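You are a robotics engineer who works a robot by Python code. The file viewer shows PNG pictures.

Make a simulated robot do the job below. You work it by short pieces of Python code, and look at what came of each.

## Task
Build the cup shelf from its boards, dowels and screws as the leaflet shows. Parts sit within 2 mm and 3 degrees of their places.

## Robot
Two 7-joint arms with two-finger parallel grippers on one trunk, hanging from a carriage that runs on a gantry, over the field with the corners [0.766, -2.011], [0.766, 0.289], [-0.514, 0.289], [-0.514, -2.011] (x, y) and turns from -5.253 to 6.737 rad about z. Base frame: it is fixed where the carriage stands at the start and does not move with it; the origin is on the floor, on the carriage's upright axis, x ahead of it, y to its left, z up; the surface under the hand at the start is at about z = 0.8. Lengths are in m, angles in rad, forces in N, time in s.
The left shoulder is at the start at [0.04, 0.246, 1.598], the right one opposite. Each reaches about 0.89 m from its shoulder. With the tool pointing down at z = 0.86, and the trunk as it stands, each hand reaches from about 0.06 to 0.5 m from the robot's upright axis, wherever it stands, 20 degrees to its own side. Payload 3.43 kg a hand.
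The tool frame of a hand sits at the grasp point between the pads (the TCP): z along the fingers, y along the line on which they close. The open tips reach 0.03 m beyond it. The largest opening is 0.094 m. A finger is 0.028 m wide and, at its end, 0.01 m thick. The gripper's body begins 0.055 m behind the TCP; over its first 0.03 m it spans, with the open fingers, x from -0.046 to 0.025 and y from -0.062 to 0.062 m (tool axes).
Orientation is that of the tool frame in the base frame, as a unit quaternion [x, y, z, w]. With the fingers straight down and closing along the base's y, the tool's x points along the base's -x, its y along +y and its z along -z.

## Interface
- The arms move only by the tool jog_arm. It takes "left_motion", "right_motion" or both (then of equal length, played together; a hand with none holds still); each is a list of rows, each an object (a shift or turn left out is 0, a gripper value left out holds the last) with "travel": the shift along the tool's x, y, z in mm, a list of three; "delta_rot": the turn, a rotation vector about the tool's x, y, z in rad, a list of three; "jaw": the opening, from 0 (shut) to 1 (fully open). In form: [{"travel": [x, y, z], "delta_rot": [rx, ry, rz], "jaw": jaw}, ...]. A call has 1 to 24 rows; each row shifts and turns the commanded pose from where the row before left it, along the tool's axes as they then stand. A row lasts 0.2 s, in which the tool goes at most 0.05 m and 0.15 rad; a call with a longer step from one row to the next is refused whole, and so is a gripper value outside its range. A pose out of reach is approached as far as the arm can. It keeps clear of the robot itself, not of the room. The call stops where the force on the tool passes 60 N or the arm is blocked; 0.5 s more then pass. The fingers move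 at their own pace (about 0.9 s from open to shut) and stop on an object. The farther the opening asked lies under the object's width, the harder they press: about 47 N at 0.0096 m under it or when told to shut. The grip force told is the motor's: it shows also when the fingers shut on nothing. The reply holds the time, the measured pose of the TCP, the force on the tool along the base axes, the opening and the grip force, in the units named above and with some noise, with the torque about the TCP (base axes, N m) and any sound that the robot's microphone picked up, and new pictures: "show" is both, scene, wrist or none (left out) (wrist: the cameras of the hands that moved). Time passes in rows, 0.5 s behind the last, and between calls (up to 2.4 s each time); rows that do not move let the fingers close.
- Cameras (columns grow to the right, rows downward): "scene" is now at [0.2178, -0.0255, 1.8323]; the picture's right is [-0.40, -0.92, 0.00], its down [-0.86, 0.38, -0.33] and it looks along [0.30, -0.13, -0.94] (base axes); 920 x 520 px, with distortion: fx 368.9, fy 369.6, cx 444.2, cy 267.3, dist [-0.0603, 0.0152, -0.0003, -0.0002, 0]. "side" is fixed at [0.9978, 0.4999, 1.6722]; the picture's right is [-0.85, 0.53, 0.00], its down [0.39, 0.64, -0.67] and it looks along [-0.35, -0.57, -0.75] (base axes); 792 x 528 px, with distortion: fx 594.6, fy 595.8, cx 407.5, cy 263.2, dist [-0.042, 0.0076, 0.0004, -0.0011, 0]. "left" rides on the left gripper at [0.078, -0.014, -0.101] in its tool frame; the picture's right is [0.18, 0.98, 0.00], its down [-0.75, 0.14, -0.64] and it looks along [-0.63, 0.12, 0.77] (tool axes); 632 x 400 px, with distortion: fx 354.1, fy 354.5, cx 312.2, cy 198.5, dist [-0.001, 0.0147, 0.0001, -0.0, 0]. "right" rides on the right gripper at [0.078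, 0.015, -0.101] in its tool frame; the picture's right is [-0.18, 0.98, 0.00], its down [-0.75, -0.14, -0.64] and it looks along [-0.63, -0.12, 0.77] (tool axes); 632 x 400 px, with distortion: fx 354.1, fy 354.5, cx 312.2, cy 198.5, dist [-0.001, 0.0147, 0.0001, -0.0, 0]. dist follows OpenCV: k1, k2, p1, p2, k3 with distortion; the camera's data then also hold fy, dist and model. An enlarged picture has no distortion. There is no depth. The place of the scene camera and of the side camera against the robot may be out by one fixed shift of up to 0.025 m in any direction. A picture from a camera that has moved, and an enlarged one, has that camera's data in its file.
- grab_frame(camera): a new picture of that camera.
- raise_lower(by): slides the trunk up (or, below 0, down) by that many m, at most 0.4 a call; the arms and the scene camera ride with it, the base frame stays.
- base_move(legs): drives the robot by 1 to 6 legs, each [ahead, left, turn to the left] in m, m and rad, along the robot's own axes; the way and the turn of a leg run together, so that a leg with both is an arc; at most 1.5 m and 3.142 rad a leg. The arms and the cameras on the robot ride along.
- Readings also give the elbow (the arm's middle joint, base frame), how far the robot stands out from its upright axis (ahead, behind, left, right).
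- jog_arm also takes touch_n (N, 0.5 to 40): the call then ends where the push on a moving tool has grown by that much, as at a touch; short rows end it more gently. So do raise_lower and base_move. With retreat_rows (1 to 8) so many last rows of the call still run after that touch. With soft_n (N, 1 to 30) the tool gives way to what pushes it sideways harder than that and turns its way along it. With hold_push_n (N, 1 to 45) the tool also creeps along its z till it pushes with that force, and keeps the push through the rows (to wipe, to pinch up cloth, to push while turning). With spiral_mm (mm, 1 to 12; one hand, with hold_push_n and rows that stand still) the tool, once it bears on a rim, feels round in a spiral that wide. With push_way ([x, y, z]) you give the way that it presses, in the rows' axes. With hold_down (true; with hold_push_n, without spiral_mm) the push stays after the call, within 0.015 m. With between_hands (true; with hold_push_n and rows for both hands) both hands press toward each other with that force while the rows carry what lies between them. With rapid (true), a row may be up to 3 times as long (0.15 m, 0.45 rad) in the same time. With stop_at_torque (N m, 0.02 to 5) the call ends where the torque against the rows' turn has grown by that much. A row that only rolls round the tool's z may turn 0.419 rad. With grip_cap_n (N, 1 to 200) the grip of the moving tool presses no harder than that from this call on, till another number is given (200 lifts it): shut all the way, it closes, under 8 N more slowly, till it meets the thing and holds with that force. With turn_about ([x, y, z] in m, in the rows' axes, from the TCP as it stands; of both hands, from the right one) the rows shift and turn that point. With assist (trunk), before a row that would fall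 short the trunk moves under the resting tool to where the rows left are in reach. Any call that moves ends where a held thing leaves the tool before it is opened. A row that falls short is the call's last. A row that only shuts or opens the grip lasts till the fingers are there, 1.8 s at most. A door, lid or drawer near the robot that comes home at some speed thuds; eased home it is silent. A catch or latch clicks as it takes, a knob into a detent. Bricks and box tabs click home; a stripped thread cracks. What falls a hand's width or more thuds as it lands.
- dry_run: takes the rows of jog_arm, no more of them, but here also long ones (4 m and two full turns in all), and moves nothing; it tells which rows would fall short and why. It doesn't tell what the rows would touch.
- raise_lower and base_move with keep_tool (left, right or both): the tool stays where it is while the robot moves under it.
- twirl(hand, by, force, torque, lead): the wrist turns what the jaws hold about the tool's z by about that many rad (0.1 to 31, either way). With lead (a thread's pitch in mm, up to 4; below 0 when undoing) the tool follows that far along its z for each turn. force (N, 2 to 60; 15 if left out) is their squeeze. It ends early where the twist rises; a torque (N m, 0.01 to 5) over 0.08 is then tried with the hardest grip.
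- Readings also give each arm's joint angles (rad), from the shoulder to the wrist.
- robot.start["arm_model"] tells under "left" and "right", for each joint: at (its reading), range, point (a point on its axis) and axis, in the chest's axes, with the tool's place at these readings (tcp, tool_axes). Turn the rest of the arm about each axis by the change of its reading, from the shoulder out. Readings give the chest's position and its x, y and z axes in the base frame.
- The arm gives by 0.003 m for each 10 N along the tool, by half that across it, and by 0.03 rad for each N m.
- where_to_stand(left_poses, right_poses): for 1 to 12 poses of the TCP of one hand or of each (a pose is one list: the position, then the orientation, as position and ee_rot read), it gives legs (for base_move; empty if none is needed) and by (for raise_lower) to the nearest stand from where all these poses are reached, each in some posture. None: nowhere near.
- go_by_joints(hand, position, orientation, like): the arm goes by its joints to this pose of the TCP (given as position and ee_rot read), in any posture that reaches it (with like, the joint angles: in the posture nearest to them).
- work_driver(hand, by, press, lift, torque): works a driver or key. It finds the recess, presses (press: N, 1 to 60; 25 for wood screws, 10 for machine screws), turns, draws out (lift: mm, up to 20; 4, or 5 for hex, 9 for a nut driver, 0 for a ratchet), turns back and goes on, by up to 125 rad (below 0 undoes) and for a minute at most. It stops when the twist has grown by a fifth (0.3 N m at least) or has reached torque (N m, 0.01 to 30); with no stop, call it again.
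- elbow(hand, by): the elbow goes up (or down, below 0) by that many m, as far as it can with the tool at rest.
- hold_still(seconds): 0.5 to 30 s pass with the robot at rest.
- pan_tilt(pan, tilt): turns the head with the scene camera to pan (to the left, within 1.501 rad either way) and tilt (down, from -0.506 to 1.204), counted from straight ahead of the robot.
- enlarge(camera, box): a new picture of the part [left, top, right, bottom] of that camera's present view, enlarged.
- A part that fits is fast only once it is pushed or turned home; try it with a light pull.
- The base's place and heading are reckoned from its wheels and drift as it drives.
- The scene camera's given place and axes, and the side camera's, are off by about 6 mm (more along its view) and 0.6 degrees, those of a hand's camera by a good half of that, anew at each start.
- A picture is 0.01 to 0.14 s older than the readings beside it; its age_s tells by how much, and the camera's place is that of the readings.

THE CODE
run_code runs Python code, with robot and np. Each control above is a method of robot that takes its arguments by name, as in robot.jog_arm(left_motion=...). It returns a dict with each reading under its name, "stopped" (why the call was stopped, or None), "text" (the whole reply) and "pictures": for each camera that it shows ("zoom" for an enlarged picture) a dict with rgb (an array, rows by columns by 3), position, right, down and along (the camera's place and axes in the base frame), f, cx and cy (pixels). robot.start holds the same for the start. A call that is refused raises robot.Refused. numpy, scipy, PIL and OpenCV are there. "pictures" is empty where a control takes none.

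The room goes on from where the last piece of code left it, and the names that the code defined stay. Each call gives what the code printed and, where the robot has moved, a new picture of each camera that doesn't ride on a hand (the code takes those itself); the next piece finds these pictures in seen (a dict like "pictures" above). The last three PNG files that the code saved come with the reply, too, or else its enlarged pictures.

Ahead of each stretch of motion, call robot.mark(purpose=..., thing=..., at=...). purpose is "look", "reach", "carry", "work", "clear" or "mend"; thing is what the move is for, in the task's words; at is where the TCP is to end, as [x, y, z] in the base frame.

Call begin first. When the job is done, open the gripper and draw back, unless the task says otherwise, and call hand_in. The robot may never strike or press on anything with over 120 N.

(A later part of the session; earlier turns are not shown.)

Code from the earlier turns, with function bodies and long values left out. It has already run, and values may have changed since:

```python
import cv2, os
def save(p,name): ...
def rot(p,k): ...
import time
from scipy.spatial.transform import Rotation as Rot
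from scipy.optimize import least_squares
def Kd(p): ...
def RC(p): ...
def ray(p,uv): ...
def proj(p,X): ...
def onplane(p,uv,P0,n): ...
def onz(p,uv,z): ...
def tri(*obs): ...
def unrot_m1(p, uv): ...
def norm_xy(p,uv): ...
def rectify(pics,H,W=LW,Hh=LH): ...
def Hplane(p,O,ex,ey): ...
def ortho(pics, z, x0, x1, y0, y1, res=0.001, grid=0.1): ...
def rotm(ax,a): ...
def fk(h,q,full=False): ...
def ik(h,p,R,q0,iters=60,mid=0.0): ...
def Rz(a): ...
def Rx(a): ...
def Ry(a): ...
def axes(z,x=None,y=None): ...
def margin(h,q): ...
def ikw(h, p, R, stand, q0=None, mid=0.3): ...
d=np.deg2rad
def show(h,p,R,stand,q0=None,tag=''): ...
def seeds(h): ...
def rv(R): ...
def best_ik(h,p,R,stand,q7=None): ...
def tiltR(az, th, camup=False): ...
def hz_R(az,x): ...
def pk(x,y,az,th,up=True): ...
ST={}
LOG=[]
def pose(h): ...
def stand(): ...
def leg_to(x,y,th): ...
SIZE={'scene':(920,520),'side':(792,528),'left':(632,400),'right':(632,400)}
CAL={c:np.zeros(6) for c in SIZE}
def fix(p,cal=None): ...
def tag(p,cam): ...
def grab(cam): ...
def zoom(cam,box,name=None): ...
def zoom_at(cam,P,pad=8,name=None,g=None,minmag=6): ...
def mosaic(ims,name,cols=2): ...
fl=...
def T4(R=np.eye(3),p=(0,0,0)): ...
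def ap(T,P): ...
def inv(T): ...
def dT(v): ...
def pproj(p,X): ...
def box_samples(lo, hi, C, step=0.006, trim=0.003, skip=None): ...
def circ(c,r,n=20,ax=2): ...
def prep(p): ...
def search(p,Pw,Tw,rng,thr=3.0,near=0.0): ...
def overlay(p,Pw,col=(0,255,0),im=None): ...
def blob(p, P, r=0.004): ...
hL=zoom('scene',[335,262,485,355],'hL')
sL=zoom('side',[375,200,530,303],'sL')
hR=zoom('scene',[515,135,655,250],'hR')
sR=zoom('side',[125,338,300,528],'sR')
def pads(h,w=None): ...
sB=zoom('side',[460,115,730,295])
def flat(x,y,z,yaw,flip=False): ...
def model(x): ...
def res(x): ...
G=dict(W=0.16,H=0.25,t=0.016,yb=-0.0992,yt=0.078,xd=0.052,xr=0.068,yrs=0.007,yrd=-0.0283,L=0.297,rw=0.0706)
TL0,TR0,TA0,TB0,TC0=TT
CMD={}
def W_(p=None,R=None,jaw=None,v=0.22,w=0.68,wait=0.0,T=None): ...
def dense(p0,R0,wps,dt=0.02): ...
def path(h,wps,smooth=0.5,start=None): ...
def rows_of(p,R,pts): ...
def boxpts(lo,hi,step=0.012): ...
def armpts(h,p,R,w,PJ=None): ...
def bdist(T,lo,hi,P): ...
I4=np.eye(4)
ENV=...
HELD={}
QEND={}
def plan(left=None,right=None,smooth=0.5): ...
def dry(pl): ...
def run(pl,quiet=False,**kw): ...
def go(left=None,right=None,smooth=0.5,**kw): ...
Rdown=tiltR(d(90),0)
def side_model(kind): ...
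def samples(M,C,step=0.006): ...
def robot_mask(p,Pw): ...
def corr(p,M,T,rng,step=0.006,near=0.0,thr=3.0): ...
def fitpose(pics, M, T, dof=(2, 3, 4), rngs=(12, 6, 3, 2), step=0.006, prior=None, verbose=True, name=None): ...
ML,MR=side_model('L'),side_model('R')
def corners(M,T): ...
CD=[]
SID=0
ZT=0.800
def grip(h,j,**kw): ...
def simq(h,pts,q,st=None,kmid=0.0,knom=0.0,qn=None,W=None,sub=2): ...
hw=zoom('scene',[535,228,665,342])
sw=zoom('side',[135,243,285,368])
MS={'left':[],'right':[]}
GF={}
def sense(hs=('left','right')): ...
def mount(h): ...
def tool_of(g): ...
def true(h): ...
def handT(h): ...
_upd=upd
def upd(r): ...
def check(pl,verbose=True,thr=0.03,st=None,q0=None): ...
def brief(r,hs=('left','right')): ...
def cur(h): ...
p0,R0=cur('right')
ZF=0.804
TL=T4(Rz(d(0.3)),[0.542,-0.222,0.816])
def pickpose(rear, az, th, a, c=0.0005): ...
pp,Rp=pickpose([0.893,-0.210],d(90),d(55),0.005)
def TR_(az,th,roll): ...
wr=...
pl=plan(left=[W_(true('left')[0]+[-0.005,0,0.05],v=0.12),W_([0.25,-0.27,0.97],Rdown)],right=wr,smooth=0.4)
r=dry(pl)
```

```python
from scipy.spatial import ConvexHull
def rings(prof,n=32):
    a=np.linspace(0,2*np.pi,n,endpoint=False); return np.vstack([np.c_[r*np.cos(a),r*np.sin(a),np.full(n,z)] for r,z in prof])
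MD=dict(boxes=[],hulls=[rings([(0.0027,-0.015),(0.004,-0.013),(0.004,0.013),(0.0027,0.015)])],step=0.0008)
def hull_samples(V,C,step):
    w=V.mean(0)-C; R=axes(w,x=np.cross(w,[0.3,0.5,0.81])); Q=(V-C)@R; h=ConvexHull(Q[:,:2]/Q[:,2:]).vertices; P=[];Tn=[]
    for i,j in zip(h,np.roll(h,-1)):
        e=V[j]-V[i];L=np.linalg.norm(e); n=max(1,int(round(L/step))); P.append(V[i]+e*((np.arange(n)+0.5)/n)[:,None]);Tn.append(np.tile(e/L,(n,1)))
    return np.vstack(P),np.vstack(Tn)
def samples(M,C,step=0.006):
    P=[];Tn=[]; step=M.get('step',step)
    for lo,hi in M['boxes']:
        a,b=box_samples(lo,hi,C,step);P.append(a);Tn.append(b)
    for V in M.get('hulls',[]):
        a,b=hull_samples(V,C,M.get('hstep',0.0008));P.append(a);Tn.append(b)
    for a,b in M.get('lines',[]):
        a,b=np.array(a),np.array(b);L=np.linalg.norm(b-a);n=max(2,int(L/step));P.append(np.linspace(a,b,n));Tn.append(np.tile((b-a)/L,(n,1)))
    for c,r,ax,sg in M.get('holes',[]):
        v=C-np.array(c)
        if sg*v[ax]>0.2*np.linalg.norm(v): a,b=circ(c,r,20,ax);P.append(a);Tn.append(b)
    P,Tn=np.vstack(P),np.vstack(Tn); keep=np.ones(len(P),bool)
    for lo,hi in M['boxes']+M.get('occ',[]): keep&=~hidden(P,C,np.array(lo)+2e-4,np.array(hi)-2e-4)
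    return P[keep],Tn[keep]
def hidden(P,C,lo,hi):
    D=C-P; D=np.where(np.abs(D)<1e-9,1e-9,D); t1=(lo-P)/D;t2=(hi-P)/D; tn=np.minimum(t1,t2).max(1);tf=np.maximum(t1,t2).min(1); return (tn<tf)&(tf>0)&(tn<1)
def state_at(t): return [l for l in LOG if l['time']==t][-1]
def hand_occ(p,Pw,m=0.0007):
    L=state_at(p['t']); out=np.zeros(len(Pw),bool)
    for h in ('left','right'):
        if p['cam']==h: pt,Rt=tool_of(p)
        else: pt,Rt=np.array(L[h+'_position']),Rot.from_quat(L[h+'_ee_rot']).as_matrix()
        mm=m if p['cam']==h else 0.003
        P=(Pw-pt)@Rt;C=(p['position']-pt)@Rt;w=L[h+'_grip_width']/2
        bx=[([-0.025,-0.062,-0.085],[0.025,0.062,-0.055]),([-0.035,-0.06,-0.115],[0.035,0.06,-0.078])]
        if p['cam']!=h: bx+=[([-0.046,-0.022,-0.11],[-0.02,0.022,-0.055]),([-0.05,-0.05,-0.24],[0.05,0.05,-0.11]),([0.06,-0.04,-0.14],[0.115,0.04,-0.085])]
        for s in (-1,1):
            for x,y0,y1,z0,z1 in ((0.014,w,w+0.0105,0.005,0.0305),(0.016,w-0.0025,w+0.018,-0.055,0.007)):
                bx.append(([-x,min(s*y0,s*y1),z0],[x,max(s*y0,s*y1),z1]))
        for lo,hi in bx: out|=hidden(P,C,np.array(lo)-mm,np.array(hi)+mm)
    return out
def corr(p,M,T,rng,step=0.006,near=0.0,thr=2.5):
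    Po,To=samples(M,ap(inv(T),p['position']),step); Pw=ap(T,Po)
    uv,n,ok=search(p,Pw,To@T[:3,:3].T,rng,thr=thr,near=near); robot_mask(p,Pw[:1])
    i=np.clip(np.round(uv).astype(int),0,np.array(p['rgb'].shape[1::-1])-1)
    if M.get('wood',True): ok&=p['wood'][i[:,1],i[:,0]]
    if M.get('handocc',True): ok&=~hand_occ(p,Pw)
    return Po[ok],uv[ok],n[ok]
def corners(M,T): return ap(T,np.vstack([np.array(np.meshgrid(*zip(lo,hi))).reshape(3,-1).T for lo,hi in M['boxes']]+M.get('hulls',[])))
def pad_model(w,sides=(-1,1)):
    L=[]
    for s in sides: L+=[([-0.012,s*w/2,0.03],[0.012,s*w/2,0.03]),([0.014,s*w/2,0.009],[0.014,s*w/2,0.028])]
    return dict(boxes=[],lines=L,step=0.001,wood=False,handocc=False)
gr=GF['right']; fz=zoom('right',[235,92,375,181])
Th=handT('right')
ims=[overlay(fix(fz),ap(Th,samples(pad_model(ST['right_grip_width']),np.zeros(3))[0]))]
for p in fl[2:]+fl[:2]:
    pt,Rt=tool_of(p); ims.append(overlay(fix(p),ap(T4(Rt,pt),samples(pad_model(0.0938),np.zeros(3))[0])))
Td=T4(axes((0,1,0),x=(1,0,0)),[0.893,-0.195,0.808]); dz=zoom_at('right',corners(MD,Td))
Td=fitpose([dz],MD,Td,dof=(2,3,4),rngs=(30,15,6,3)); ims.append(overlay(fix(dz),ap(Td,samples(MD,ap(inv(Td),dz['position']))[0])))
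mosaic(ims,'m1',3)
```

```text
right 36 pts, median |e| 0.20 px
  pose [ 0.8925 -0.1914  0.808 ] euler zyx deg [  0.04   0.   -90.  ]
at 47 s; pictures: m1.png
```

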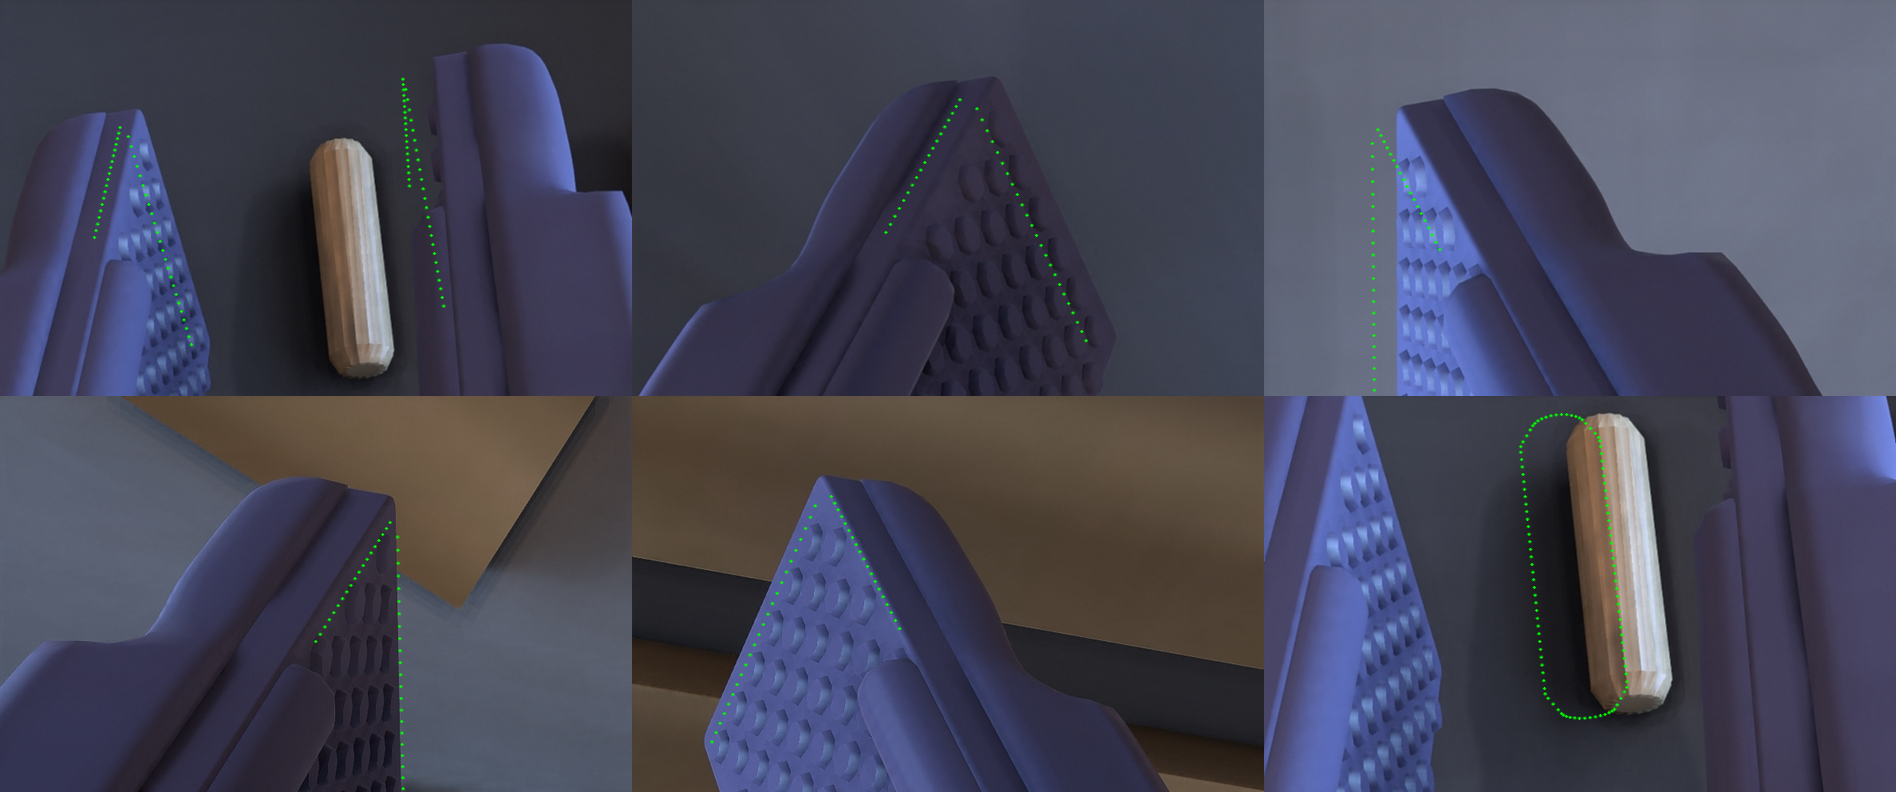

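```python
def shelf_model(w=None,rail=False):
    # frame: X across the width, Y thickness, Z length; origin in the middle
    w=G['rw'] if rail else G['W']; L=G['L']/2; t=G['t']/2
    hs=[(-0.01765,0.004),(0.01765,0.0025)] if rail else [(-G['xd'],0.004),(0,0.0025),(G['xd'],0.004)]
    return dict(boxes=[([-w/2,-t,-L],[w/2,t,L])],holes=[((x,0,s*L),r,2,s) for x,r in hs for s in (-1,1)])
MSH=shelf_model(); MRAIL=shelf_model(rail=True)
def lying(T): return T4(T[:3,:3]@np.array([[0,0,1.],[1,0,0],[0,1,0]]),[T[0,3],T[1,3],ZF+0.008])
TA,TB,TC=lying(TA0),lying(TB0),lying(TC0)
# first bring the right camera close by its finger corners
def padfit(cam,obs):
    def f(x):
        r=[(x-CAL[cam])/np.r_[[0.002]*3,[0.003]*3]]
        for p,P,uv in obs:
            pt,Rt=tool_of(p); r.append(0.5*(pproj(fix(p,x),np.array(P)@Rt.T+pt)-uv).ravel())
        return np.concatenate(r)
    s=least_squares(f,CAL[cam],x_scale=0.001); CAL[cam]=s.x; print(cam,s.x,np.round(s.fun[6:]*2,1))
w=0.0469
padfit('right',[(fl[2],[[0.014,-w,0.03],[-0.014,-w,0.03]],[(365,75),(486,339)]),(fl[3],[[0.014,w,0.03]],[(133,106)]),(fz,[[0.014,-0.01305,0.03],[0.014,0.01305,0.03]],[(141,107),(434,57)])])
padfit('left',[(fl[0],[[0.014,-w,0.03]],[(394,99)]),(fl[1],[[0.014,w,0.03],[-0.014,w,0.03]],[(190,77),(70,349)])])
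OBJ=[]
def addobj(pics,M,T,dof,z=None,tag=''): OBJ.append(dict(pics=list(pics),M=M,T=T.copy(),dof=list(dof),z=z,tag=tag,sid=SID)); return OBJ[-1]
for i,(ps_,M,T,sid) in enumerate(CD):
    if i==2: addobj(ps_,M,T,range(6),None,'L air')
    else: addobj(ps_,M,T,(2,3,4),0.8 if T[2,2]<0 else 0.816,'L%d'%i)
addobj([hL,sL,fl[0]],ML,TL0,(2,3,4),0.8,'L start')
Tt=T4(TL[:3,:3],TL[:3,3]-[0,0,0.002]); pics=[zoom_at('scene',corners(ML,Tt)),zoom_at('side',corners(ML,Tt))]
TL=fitpose(pics,ML,Tt,rngs=(20,10,4,2)); oL=addobj(pics,ML,TL,(2,3,4),0.816,'L now')
oR=addobj([hR,sR,zoom_at('scene',corners(MR,TR0)),zoom('right',[420,0,632,100])],MR,TR0,(2,3,4),('f',0.016),'R')
gl=GF['left']; lz=[zoom('left',[0,0,316,200]),zoom('left',[316,0,632,200]),zoom('left',[160,100,476,300])]
OS={}
for nm,T,M in (('A',TA,MSH),('B',TB,MSH),('C',TC,MRAIL)):
    pics=[zoom_at('scene',corners(M,T)),zoom_at('side',corners(M,T)),sB]
    T=fitpose(pics[:2],M,T4(T[:3,:3],T[:3,3]-[0,0,0.002])); OS[nm]=addobj(pics+lz,M,T,(2,3,4),('f',0.008),nm)
DOW={}
for nm,x,y in [('f1',0.893,-0.195),('f2',0.935,-0.195),('f3',0.977,-0.195),('m4',1.019,-0.275),('m5',1.061,-0.275)]+[('n%d'%(i+1),0.893+0.042*i,-0.335) for i in range(5)]:
    T=T4(axes((0,1,0),x=(1,0,0)),[x,y,0.806]); T=fitpose([hw,sw],MD,T,rngs=(6,3,2),verbose=False); pics=[hw,sw]
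    if nm in('f1','f2','f3','m4'): pics.append(zoom_at('right',corners(MD,T),15))
    DOW[nm]=addobj(pics,MD,T,(2,3,4),('f',0.004),nm)
ims=[]
for o in (DOW['f1'],DOW['f3'],DOW['m4'],oR): p=fix(o['pics'][-1]); ims.append(overlay(p,ap(o['T'],samples(o['M'],ap(inv(o['T']),p['position']))[0])))
for p in lz[1:]:
    p=fix(p); im=None
    for o in OS.values(): im=overlay(p,ap(o['T'],samples(o['M'],ap(inv(o['T']),p['position']))[0]),im=im)
    ims.append(im)
mosaic(ims,'m1',3)
```

```text
right [-0.0019  0.002  -0.0022  0.0026  0.0015 -0.0023] [-0.8 -2.4  1.7  4.7  1.5 -0.4  5.7 -1.9 -8.2  0.4]
left [0.0101 0.0031 0.     0.0004 0.0027 0.0008] [ 0.3  0.7  0.1 -2.7 -0.6  2.2]
   scene 183 pts, median |e| 0.54 px
   side 264 pts, median |e| 0.27 px
  pose [ 0.5412 -0.2221  0.814 ] euler zyx deg [0.32 0.   0.  ]
   scene 48 pts, median |e| 0.53 px
   side 225 pts, median |e| 0.36 px
  pose [ 0.1591 -0.2693  0.81  ] euler zyx deg [89.25  0.   90.  ]
   scene 137 pts, median |e| 0.80 px
   side 232 pts, median |e| 0.17 px
  pose [ 0.1608 -0.0903  0.81  ] euler zyx deg [89.26  0.   90.  ]
   scene 111 pts, median |e| 0.20 px
   side 105 pts, median |e| 0.15 px
  pose [0.1623 0.049  0.81  ] euler zyx deg [89.26  0.   90.  ]
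at 47 s; pictures: m1.png
```

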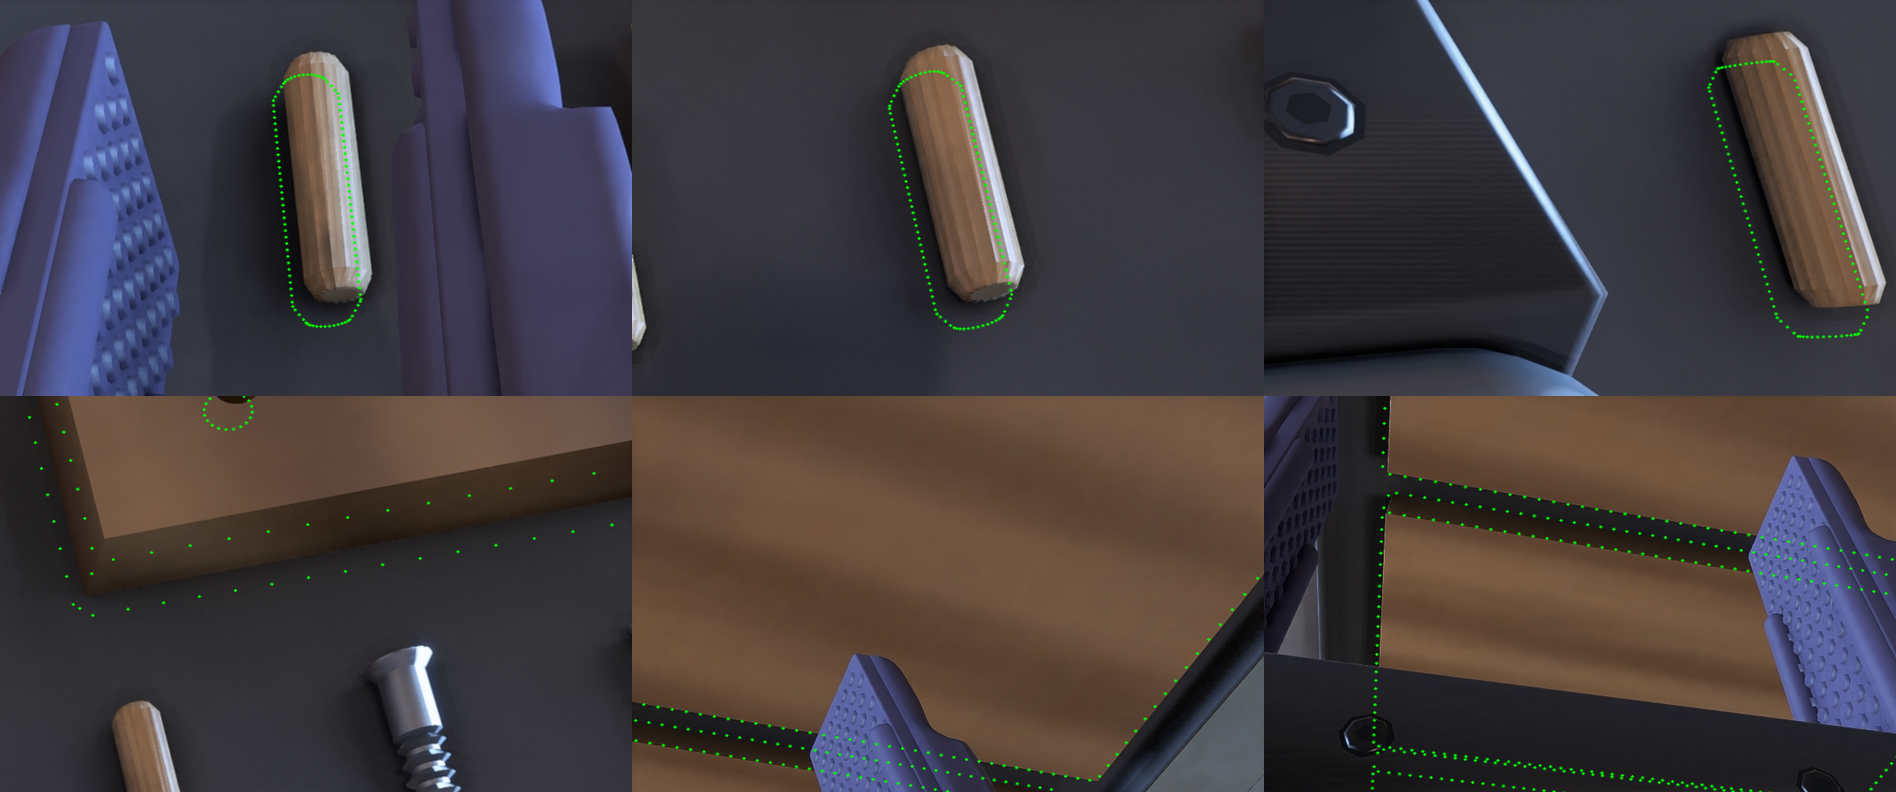

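```python
from scipy.ndimage import label as _label
def dowel_init(p,T):
    p=fix(p); im=p['rgb'].astype(float); m=((im[...,0]-im[...,2])>0.08*(im[...,0]+8))&(im[...,0]>45)
    m=cv2.morphologyEx(m.astype(np.uint8),cv2.MORPH_CLOSE,np.ones((5,5)))>0
    L,n=_label(m); uv=pproj(p,T[:3,3][None])[0]; A=0.008*0.028*(p['f']/np.linalg.norm(T[:3,3]-p['position']))**2; best=None
    for k in range(1,n+1):
        yy,xx=np.nonzero(L==k)
        if 0.4*A<len(xx)<1.7*A:
            c=np.array([xx.mean(),yy.mean()]); e=np.linalg.norm(c-uv)
            if best is None or e<best[0]: best=(e,c)
    T=T.copy()
    if best: T[:3,3]=onz(p,best[1],T[2,3])
    return T
def getcorr(o,p):
    T=o['T']; hand=p['cam'] in('left','right')
    if o['M'] is MD and hand: T=dowel_init(p,T); rn=(8,4,2)
    else: rn=(20,10,4,2) if hand else (6,3,2)
    try:
        st=0.003 if hand else 0.006
        T=fitpose([p],o['M'],T,dof=(2,3,4,5),rngs=rn,verbose=False,step=st,prior=[.02,.02,.02,.004,.004,.002]); q=fix(p)
        Po,uv,n=corr(q,o['M'],T,3,st,near=0.5); e=((pproj(q,ap(T,Po))-uv)*n).sum(1); k=np.abs(e)<(2.0 if hand else 1.2)
        return Po[k],uv[k],n[k]
    except Exception as ex: return np.zeros((0,3)),np.zeros((0,2)),np.zeros((0,2))
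PADOBS=[(fl[2],[[1,-1],[-1,-1]],0.0938,[(365,75),(486,339)]),(fl[3],[[1,1]],0.0938,[(133,106)]),(fz,[[1,-1],[1,1]],0.0261,[(141,107),(434,56)]),
        (fl[0],[[1,-1]],0.0938,[(394,99)]),(fl[1],[[1,1],[-1,1]],0.0938,[(190,77),(70,349)])]
BA=dict(zf=0.804,pad=np.array([0.014,0.0005,0.03]),gs={})
GN=['W','H','t','yb','yt','xd','xr','yrs','yrd','L']
def bundle(objs=None,verbose=True):
    objs=objs or OBJ
    for o in objs:
        o.setdefault('C',[])
        while len(o['C'])<len(o['pics']): o['C'].append(getcorr(o,o['pics'][len(o['C'])]))
    cams=list(SIZE); ix=24+4; idx=[]
    for o in objs: idx.append(ix); ix+=len(o['dof'])
    pics=[]; 
    def pid(p):
        key=(p['cam'],p['t'])
        if key not in pics: pics.append(key)
        return pics.index(key)
    for o in objs: o['pid']=[pid(p) for p in o['pics']]
    def oT(o,v,zf):
        u=np.zeros(6);u[o['dof']]=v; T=T4(Rot.from_rotvec(u[:3]).as_matrix()@o['T'][:3,:3],o['T'][:3,3]+u[3:])
        if o['z'] is not None: T[2,3]=zf+o['z'][1] if isinstance(o['z'],tuple) else o['z']
        return T
    tools={id(p):tool_of(p) for p,_,_,_ in PADOBS}
    def blocks(x):
        cal={c:x[6*i:6*i+6] for i,c in enumerate(cams)}; B=[]
        for o,i in zip(objs,idx):
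            T=oT(o,x[i:i+len(o['dof'])],x[24])
            for p,(Po,uv,n) in zip(o['pics'],o['C']):
                if len(Po)<5: continue
                q=fix(p,cal[p['cam']]); Pw=ap(T,Po); s=np.linalg.norm(Pw.mean(0)-q['position'])/q['f']   # metres per pixel
                sig=np.hypot(0.3,0.00015/s); B.append((o['tag'],p['cam'],((pproj(q,Pw)-uv)*n).sum(1)/sig*min(1,np.sqrt(12/len(Po))),s*sig/min(1,np.sqrt(12/len(Po))),i,len(o['dof'])))
        for p,S,w,uv in PADOBS:
            pt,Rt=tools[id(p)]; P=np.array([[a*x[25],b*(w/2+x[26]),x[27]] for a,b in S]); B.append(('pad',p['cam'],(pproj(fix(p,cal[p['cam']]),P@Rt.T+pt)-uv).ravel()/2.0,2*0.14/p['f'],0,0))
        pr=[cal[c]/(np.r_[[0.01]*3,[0.015]*3] if c in('scene','side') else np.r_[[0.006]*3,[0.003]*3]) for c in cams]+[(x[25:28]-[0.014,0.0005,0.03])/[0.0004,0.0005,0.0003]]
        pr+=[x[i:i+len(o['dof'])]/0.05 for o,i in zip(objs,idx)]
        return B,np.concatenate(pr)
    def f(x): B,pr=blocks(x); return np.concatenate([b[2] for b in B]+[pr])
    x0=np.r_[np.concatenate([CAL[c] for c in cams]),BA['zf'],BA['pad'],np.zeros(ix-28)]
    B,pr=blocks(x0); from scipy.sparse import lil_matrix
    S=np.zeros((sum(len(b[2]) for b in B)+len(pr),ix),bool); k=0
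    for b in B: S[k:k+len(b[2]),:28]=1; S[k:k+len(b[2]),b[4]:b[4]+b[5]]=1; k+=len(b[2])
    S[k:k+24,:24]=np.eye(24);S[k+24:k+27,25:28]=np.eye(3);S[k+27:,28:]=np.eye(ix-28)
    from scipy.optimize._numdiff import approx_derivative, group_columns
    grp=group_columns(S); jac=lambda x: approx_derivative(f,x,method='2-point',abs_step=1e-7,sparsity=(S,grp)).toarray()
    s=least_squares(f,x0,jac=jac,loss='soft_l1',x_scale=0.001,max_nfev=25); x=s.x; B,pr=blocks(x)
    for i,c in enumerate(cams): CAL[c]=x[6*i:6*i+6].copy()
    BA['zf']=x[24];BA['pad']=x[25:28].copy()
    for o,i in zip(objs,idx): o['T']=oT(o,x[i:i+len(o['dof'])],x[24])
    if verbose:
        for c in cams: print(c,CAL[c])
        print('zf',x[24],'pad',x[25:28]); print(' '.join('%s/%s:%d:%.2f'%(b[0],b[1][:2],len(b[2]),1000*b[3]*np.sqrt(np.mean(b[2]**2))) for b in B))
t0=time.time(); bundle(); print(time.time()-t0)
for o in OBJ: o['C']=[]
bundle()
for k,o in DOW.items(): print(k,o['T'][:3,3],np.round(np.rad2deg(np.arctan2(o['T'][1,2],o['T'][0,2])),1))
for o in (oL,oR,*OS.values()): print(o['tag'],o['T'][:3,3])
print([mount(h)[0] for h in MS],np.std([m[0] for m in MS['left']],0))
```

```text
scene [-0.0067 -0.0079 -0.0087  0.0159 -0.0084  0.0035]
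side [ 0.0013 -0.0012  0.0043 -0.0138  0.0075 -0.0136]
left [ 0.0003  0.0004 -0.0034 -0.0021  0.001  -0.0032]
right [-0.0232  0.0325  0.0061 -0.001  -0.0023 -0.0034]
zf 0.8040714725625471 pad [ 0.0142 -0.0004  0.0315]
L0/sc:132:0.19 L0/si:141:0.13 L0/le:40:0.07 L0/le:34:0.22 L1/sc:80:0.10 L1/si:154:0.11 L1/ri:26:1.29 L1/le:79:0.15 L air/sc:233:0.28 L air/si:305:0.15 L3/sc:67:0.34 L3/si:270:0.21 L3/le:107:0.90 L start/sc:154:0.21 L start/si:243:0.18 L start/le:21:0.32 L now/sc:301:0.29 L now/si:336:0.15 R/sc:219:0.31 R/si:277:0.24 R/sc:335:0.30 R/ri:81:0.34 A/sc:89:0.26 A/si:272:0.12 A/si:180:0.28 A/le:58:0.09 A/le:69:0.16 A/le:61:0.06 B/sc:159:0.20 B/si:261:0.24 B/si:260:0.21 B/le:34:5.04 B/le:34:6.30 B/le:67:5.16 C/sc:177:0.37 C/si:114:0.16 C/si:149:0.40 f1/sc:70:0.30 f1/si:51:0.13 f1/ri:49:0.14 f2/sc:82:0.25 f2/si:67:0.09 f2/ri:15:0.05 f3/sc:78:0.25 f3/si:57:0.11 f3/ri:52:0.04 m4/sc:90:0.22 m4/si:94:0.13 m5/sc:103:0.22 m5/si:100:0.11 n1/sc:74:0.25 n1/si:55:0.13 n2/sc:80:0.15 n2/si:58:0.09 n3/sc:79:0.23 n3/si:60:0.13 n4/sc:90:0.24 n4/si:60:0.12 n5/sc:99:0.21 n5/si:104:0.14 pad/ri:4:0.56 pad/ri:2:1.47 pad/ri:4:1.17 pad/le:2:3.61 pad/le:4:0.73
21.302799224853516
scene [-0.0069 -0.0083 -0.0092  0.0142 -0.0084  0.0033]
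side [ 0.0013 -0.0015  0.0037 -0.0115  0.0071 -0.0133]
left [ 0.0005  0.0013 -0.0039 -0.0004  0.0017 -0.0027]
right [-0.0008 -0.015  -0.0043  0.0066  0.0021 -0.0052]
zf 0.8041174511034154 pad [0.0141 0.0003 0.0304]
L0/sc:126:0.18 L0/si:147:0.14 L0/le:39:0.04 L0/le:33:0.21 L1/sc:94:0.14 L1/si:153:0.12 L1/ri:13:3.12 L1/le:81:0.17 L air/sc:251:0.32 L air/si:308:0.16 L3/sc:88:0.37 L3/si:262:0.21 L3/le:113:0.90 L start/sc:154:0.19 L start/si:247:0.18 L start/le:21:0.33 L now/sc:301:0.30 L now/si:337:0.15 R/sc:228:0.29 R/si:281:0.25 R/sc:331:0.27 R/ri:65:0.08 A/sc:88:0.25 A/si:272:0.12 A/si:180:0.30 A/le:57:0.09 A/le:67:0.15 A/le:62:0.07 B/sc:158:0.21 B/si:269:0.23 B/si:257:0.20 B/le:34:5.02 B/le:36:6.24 B/le:68:5.19 C/sc:176:0.36 C/si:147:0.38 C/si:147:0.41 f1/sc:71:0.30 f1/si:52:0.13 f1/ri:49:0.08 f2/sc:81:0.23 f2/si:69:0.10 f2/ri:18:0.04 f3/sc:78:0.26 f3/si:57:0.09 f3/ri:52:0.05 m4/sc:92:0.22 m4/si:96:0.14 m5/sc:106:0.22 m5/si:100:0.11 n1/sc:69:0.22 n1/si:58:0.17 n2/sc:79:0.15 n2/si:60:0.13 n3/sc:76:0.23 n3/si:62:0.14 n4/sc:88:0.23 n4/si:60:0.13 n5/sc:99:0.21 n5/si:102:0.14 pad/ri:4:0.18 pad/ri:2:1.27 pad/ri:4:1.06 pad/le:2:1.50 pad/le:4:0.33
f1 [ 0.8953 -0.1928  0.8081] 89.9
f2 [ 0.9372 -0.1927  0.8081] 89.6
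f3 [ 0.9792 -0.1927  0.8081] 89.9
m4 [ 1.0212 -0.2729  0.8081] 89.6
m5 [ 1.0631 -0.2728  0.8081] 89.7
n1 [ 0.8952 -0.3329  0.8081] 89.8
n2 [ 0.9371 -0.3329  0.8081] 89.6
n3 [ 0.9792 -0.333   0.8081] 89.6
n4 [ 1.0212 -0.3329  0.8081] 89.5
n5 [ 1.0632 -0.333   0.8081] 89.7
L now [ 0.5426 -0.2207  0.816 ]
R [ 1.057  -0.0259  0.8201]
A [ 0.1593 -0.2693  0.8121]
B [ 0.1614 -0.0895  0.8121]
C [0.1631 0.0506 0.8121]
[array([ 0.0776, -0.014 , -0.1008]), array([ 0.0772,  0.0147, -0.1008])] [0.0009 0.0004 0.0011]
at 47 s; pictures: none, as the robot has not moved
```

```python
def dropview(o,cam):
    k=[i for i,p in enumerate(o['pics']) if p['cam']!=cam]; o['pics']=[o['pics'][i] for i in k]; o['C']=[o['C'][i] for i in k]
dropview(OS['B'],'left'); dropview(OBJ[1],'right')
bundle()
o=OBJ[3]; p=fix(o['pics'][2]); ims=[overlay(p,ap(o['T'],samples(o['M'],ap(inv(o['T']),p['position']))[0]))]
o=oL; p=fix(o['pics'][0]); ims.append(overlay(p,ap(o['T'],samples(o['M'],ap(inv(o['T']),p['position']))[0])))
Po,uv,n=o['C'][0]; e=((pproj(p,ap(o['T'],Po))-uv)*n).sum(1); im=p['rgb'].copy()
for a,b,c in zip(uv,n,e): cv2.line(im,tuple(np.round(a).astype(int)),tuple(np.round(a+15*c*b).astype(int)),(0,255,0),1)
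ims.append(im); mosaic(ims,'m1')
print(DOW['f1']['T'][:3,3],[ (l['time'],l['left_position']) for l in LOG[-3:]],np.array([m[0] for m in MS['left']]))
```

```text
scene [-0.0068 -0.0083 -0.0088  0.0132 -0.0079  0.0031]
side [ 0.0015 -0.0013  0.0041 -0.0107  0.007  -0.013 ]
left [ 0.0026  0.0016 -0.0036  0.0006  0.0022 -0.0024]
right [-0.0017 -0.0076 -0.0022  0.004   0.002  -0.0046]
zf 0.8040487894106274 pad [0.014  0.0009 0.03  ]
L0/sc:126:0.21 L0/si:147:0.15 L0/le:39:0.04 L0/le:33:0.22 L1/sc:94:0.14 L1/si:153:0.12 L1/le:81:0.17 L air/sc:251:0.32 L air/si:308:0.16 L3/sc:88:0.36 L3/si:262:0.22 L3/le:113:0.91 L start/sc:154:0.20 L start/si:247:0.18 L start/le:21:0.15 L now/sc:301:0.30 L now/si:337:0.15 R/sc:228:0.30 R/si:281:0.25 R/sc:331:0.28 R/ri:65:0.05 A/sc:88:0.25 A/si:272:0.15 A/si:180:0.24 A/le:57:0.05 A/le:67:0.11 A/le:62:0.06 B/sc:158:0.23 B/si:269:0.13 B/si:257:0.20 C/sc:176:0.35 C/si:147:0.37 C/si:147:0.41 f1/sc:71:0.30 f1/si:52:0.14 f1/ri:49:0.06 f2/sc:81:0.23 f2/si:69:0.09 f2/ri:18:0.03 f3/sc:78:0.26 f3/si:57:0.08 f3/ri:52:0.04 m4/sc:92:0.22 m4/si:96:0.14 m5/sc:106:0.22 m5/si:100:0.11 n1/sc:69:0.21 n1/si:58:0.17 n2/sc:79:0.15 n2/si:60:0.12 n3/sc:76:0.23 n3/si:62:0.14 n4/sc:88:0.23 n4/si:60:0.13 n5/sc:99:0.21 n5/si:102:0.14 pad/ri:4:0.13 pad/ri:2:0.29 pad/ri:4:0.03 pad/le:2:0.20 pad/le:4:0.08
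[ 0.8942 -0.1929  0.808 ] [(38.8, [0.5401, -0.2203, 0.8468]), (43.0, [0.2485, -0.2722, 0.9669]), (46.9, [0.2484, -0.2722, 0.9669])] [[ 0.0771 -0.0142 -0.1007]
 [ 0.0771 -0.0142 -0.1007]
 [ 0.0765 -0.0135 -0.1014]
 [ 0.0791 -0.0137 -0.0994]
 [ 0.0791 -0.0137 -0.0994]
 [ 0.0776 -0.0136 -0.1013]
 [ 0.0772 -0.015  -0.0995]
 [ 0.0773 -0.014  -0.1023]
 [ 0.0773 -0.0139 -0.1023]]
at 47 s; pictures: m1.png
```

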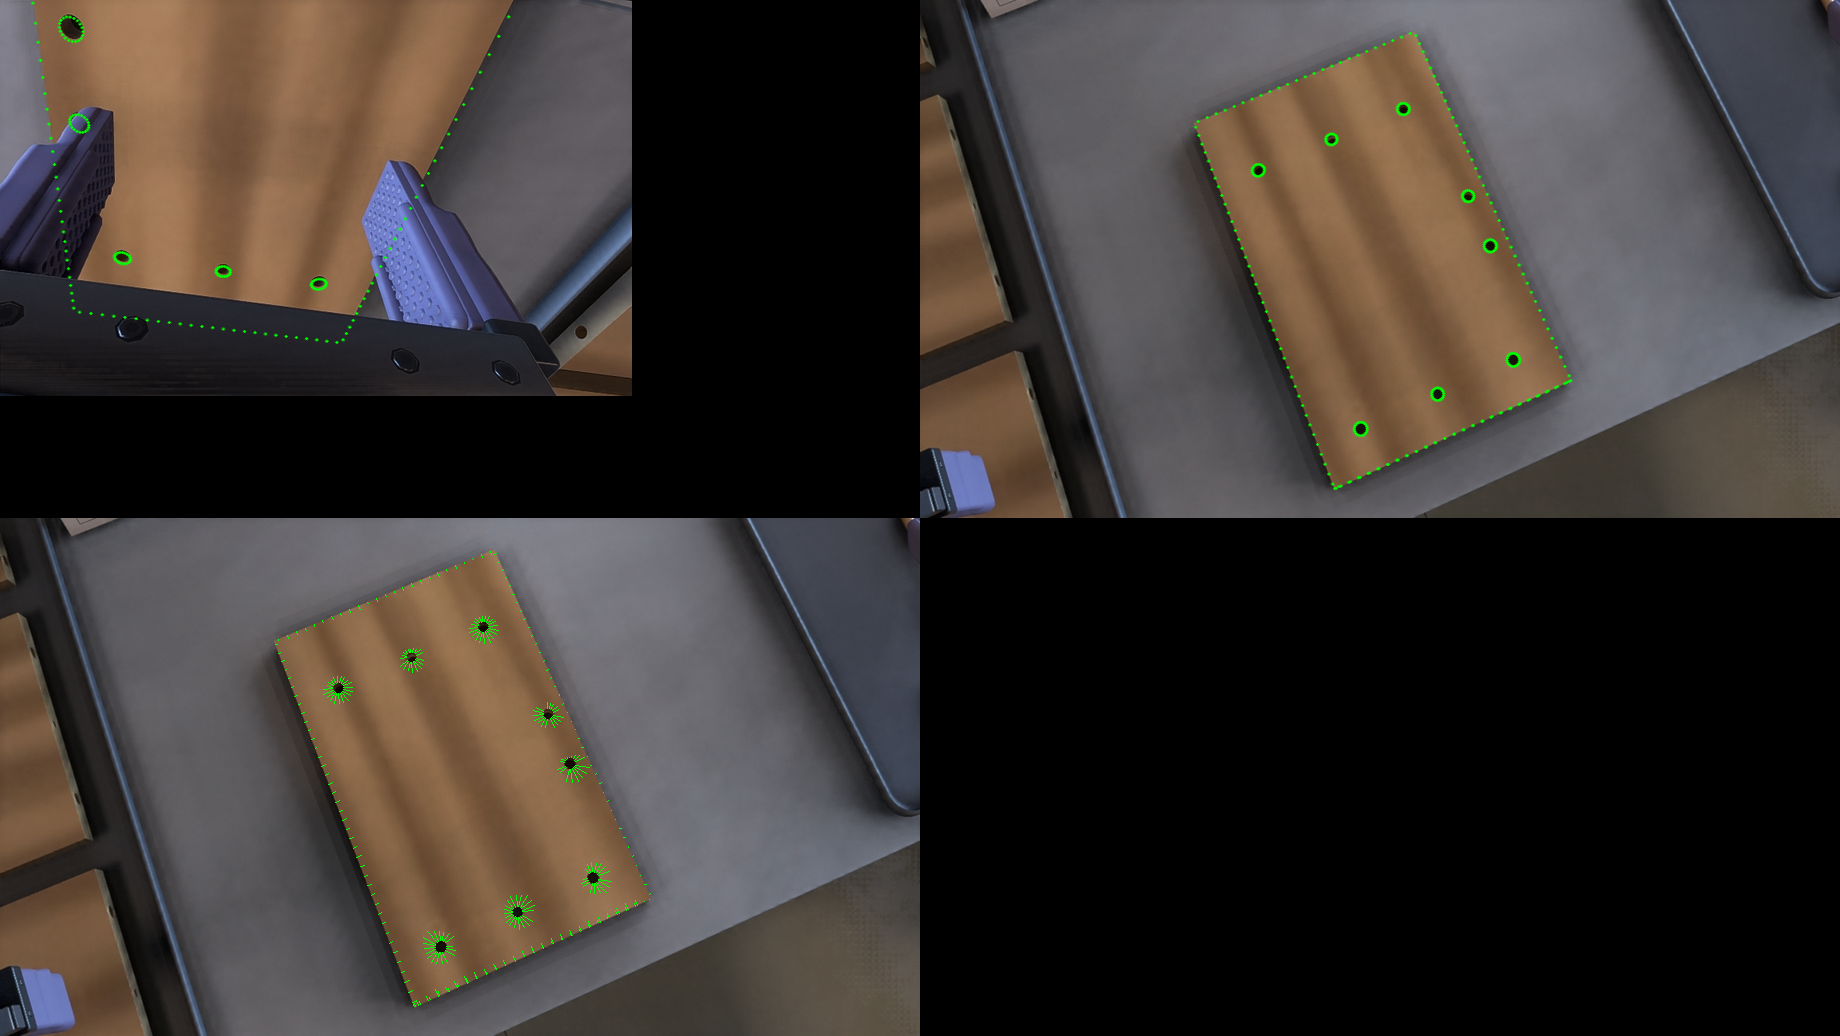

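```python
def cur(h): return CMD.get(h) or true(h)
def run(pl,quiet=False,keep=False,**kw):
    n=len(next(iter(pl.values()))); k=int(np.ceil(n/24)); cuts=np.round(np.linspace(0,n,k+1)).astype(int)
    for a,b in zip(cuts[:-1],cuts[1:]):
        r=upd(robot.jog_arm(**{h+'_motion':rows_of(*cur(h),pl[h][a:b]) for h in pl},**kw))
        for h in pl: CMD[h]=pl[h][b-1][:2]
        if r['stopped']: break
    if not quiet or r['stopped']: brief(r,list(pl))
    if r['stopped'] or not keep:
        for h in pl: CMD.pop(h,None)
    return r
CMD.clear()
def see_dowel(T,h='right',name=None,dof=(2,3,4)):
    p=zoom_at(h,corners(MD,T),25,g=GF[h]); T=dowel_init(p,T); T=fitpose([p],MD,T,dof=dof,rngs=(8,4,2),name=name); return T,p
def pick_from(T,th,a,c,az0=d(90)):
    u=T[:3,2]*np.sign(T[:2,2]@[np.cos(az0),np.sin(az0)]); az=np.arctan2(u[1],u[0]); return pickpose(T[:3,3]-0.015*u,az,th,a,c)
Td,p=see_dowel(DOW['f1']['T'])
pp,Rp=pick_from(Td,d(55),0.005,0.0035)
pl=plan(right=[W_(pp+[0,0,0.012],Rp,v=0.06),W_(pp,v=0.03)],smooth=0.3); check(pl,thr=0.012)
run(pl)
Td2,p2=see_dowel(Td)
mosaic([overlay(fix(p2),ap(Td2,samples(MD,ap(inv(Td2),p2['position']))[0])),zoom_at('side',corners(MD,Td),10)],'m1')
```

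```text
right 50 pts, median |e| 0.08 px
  pose [ 0.8942 -0.1929  0.808 ] euler zyx deg [  0.07   0.   -90.  ]
right 6 rows, margin 0.42 (j7@0), short 0.000, q [-0.53  0.58 -0.17  1.56  0.12 -0.05 -2.56] elbow [ 0.92 -0.65  1.18]
  near: ['right fing-trayR 3mm@5', 'right fing-table 7mm@5']
right p [ 0.8928 -0.2179  0.8381] F [0.6, -0.3, -0.4] T [-0.02, -0.02, 0.01] w 0.0261 gf 0 q [-0.54  0.52 -0.1   1.57  0.06 -0.06 -2.62] | off mm [-1.5  1.5  1.9] mrad [-5.  1. -2.]
   ['time: 48.4'] chest z 1.4379
   right 45 pts, median |e| 0.09 px
  pose [ 0.8935 -0.1921  0.808 ] euler zyx deg [  0.   0. -90.]
at 48 s; pictures: scene, side, m1.png
```

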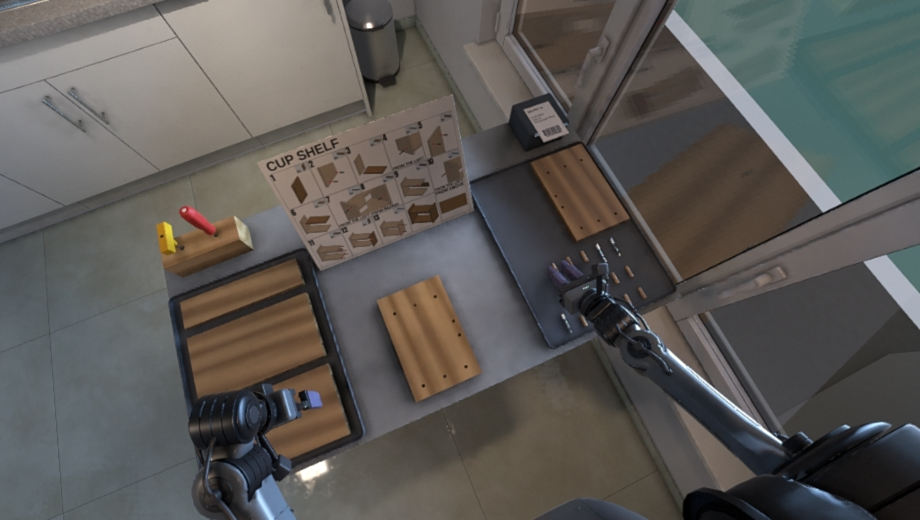

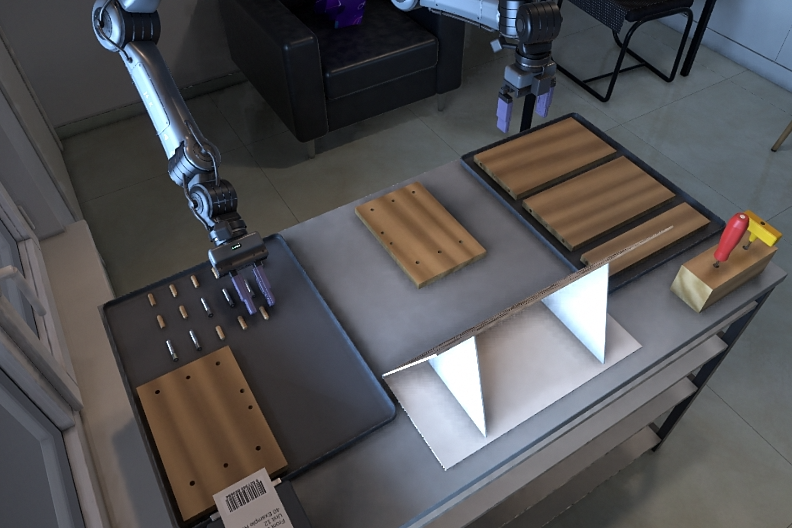

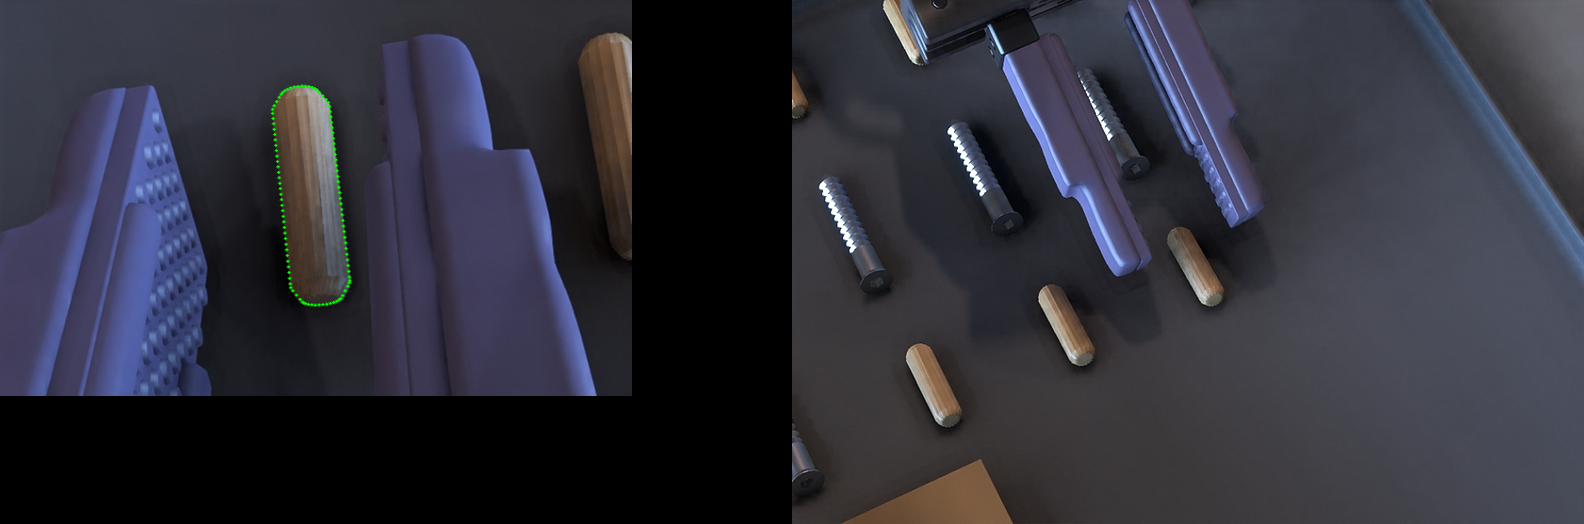

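```python
pp,Rp=pick_from(Td2,d(55),0.005,0.0); p0,R0=true('right'); print(pp,p0,pp-p0)
r=go(right=[W_([pp[0],pp[1],pp[2]+0.003],Rp,v=0.01),W_(pp-[0,0,0.003],v=0.005)],smooth=0.1,touch_n=2)
Td3,p3=see_dowel(Td2); Th=handT('right'); print('corner',ap(Th,[-0.014,0,0.03]),'dowel in tool',ap(inv(Th),ap(Td3,[[0,0,-0.015],[0,0,0.015]])))
mosaic([overlay(fix(p3),ap(Td3,samples(MD,ap(inv(Td3),p3['position']))[0])),zoom_at('side',corners(MD,Td),10)],'m1')
```

```text
[ 0.8935 -0.2187  0.8327] [ 0.8928 -0.2179  0.8381] [ 0.0007 -0.0007 -0.0054]
right p [ 0.896  -0.2181  0.833 ] F [-0.4, 0.5, 0.9] T [0.01, 0.03, 0.01] w 0.0261 gf 0 q [-0.54  0.52 -0.1   1.55  0.07 -0.04 -2.62] | off mm [2.5 0.6 3.3] mrad [ 2. -3. -1.]
   ['time: 49.9', "stopped in row 5 (right hand): the force on the tool changed by as much as was asked; the commanded pose now lies on the row's line, as far along as the tool got"] chest z 1.4385
   right 47 pts, median |e| 0.10 px
  pose [ 0.8947 -0.1925  0.808 ] euler zyx deg [  0.02   0.   -90.  ]
corner [ 0.8961 -0.2015  0.8044] dowel in tool [[-0.0144 -0.0014  0.023 ]
 [ 0.0028 -0.0014  0.0476]]
at 50 s; pictures: scene, side, m1.png
```

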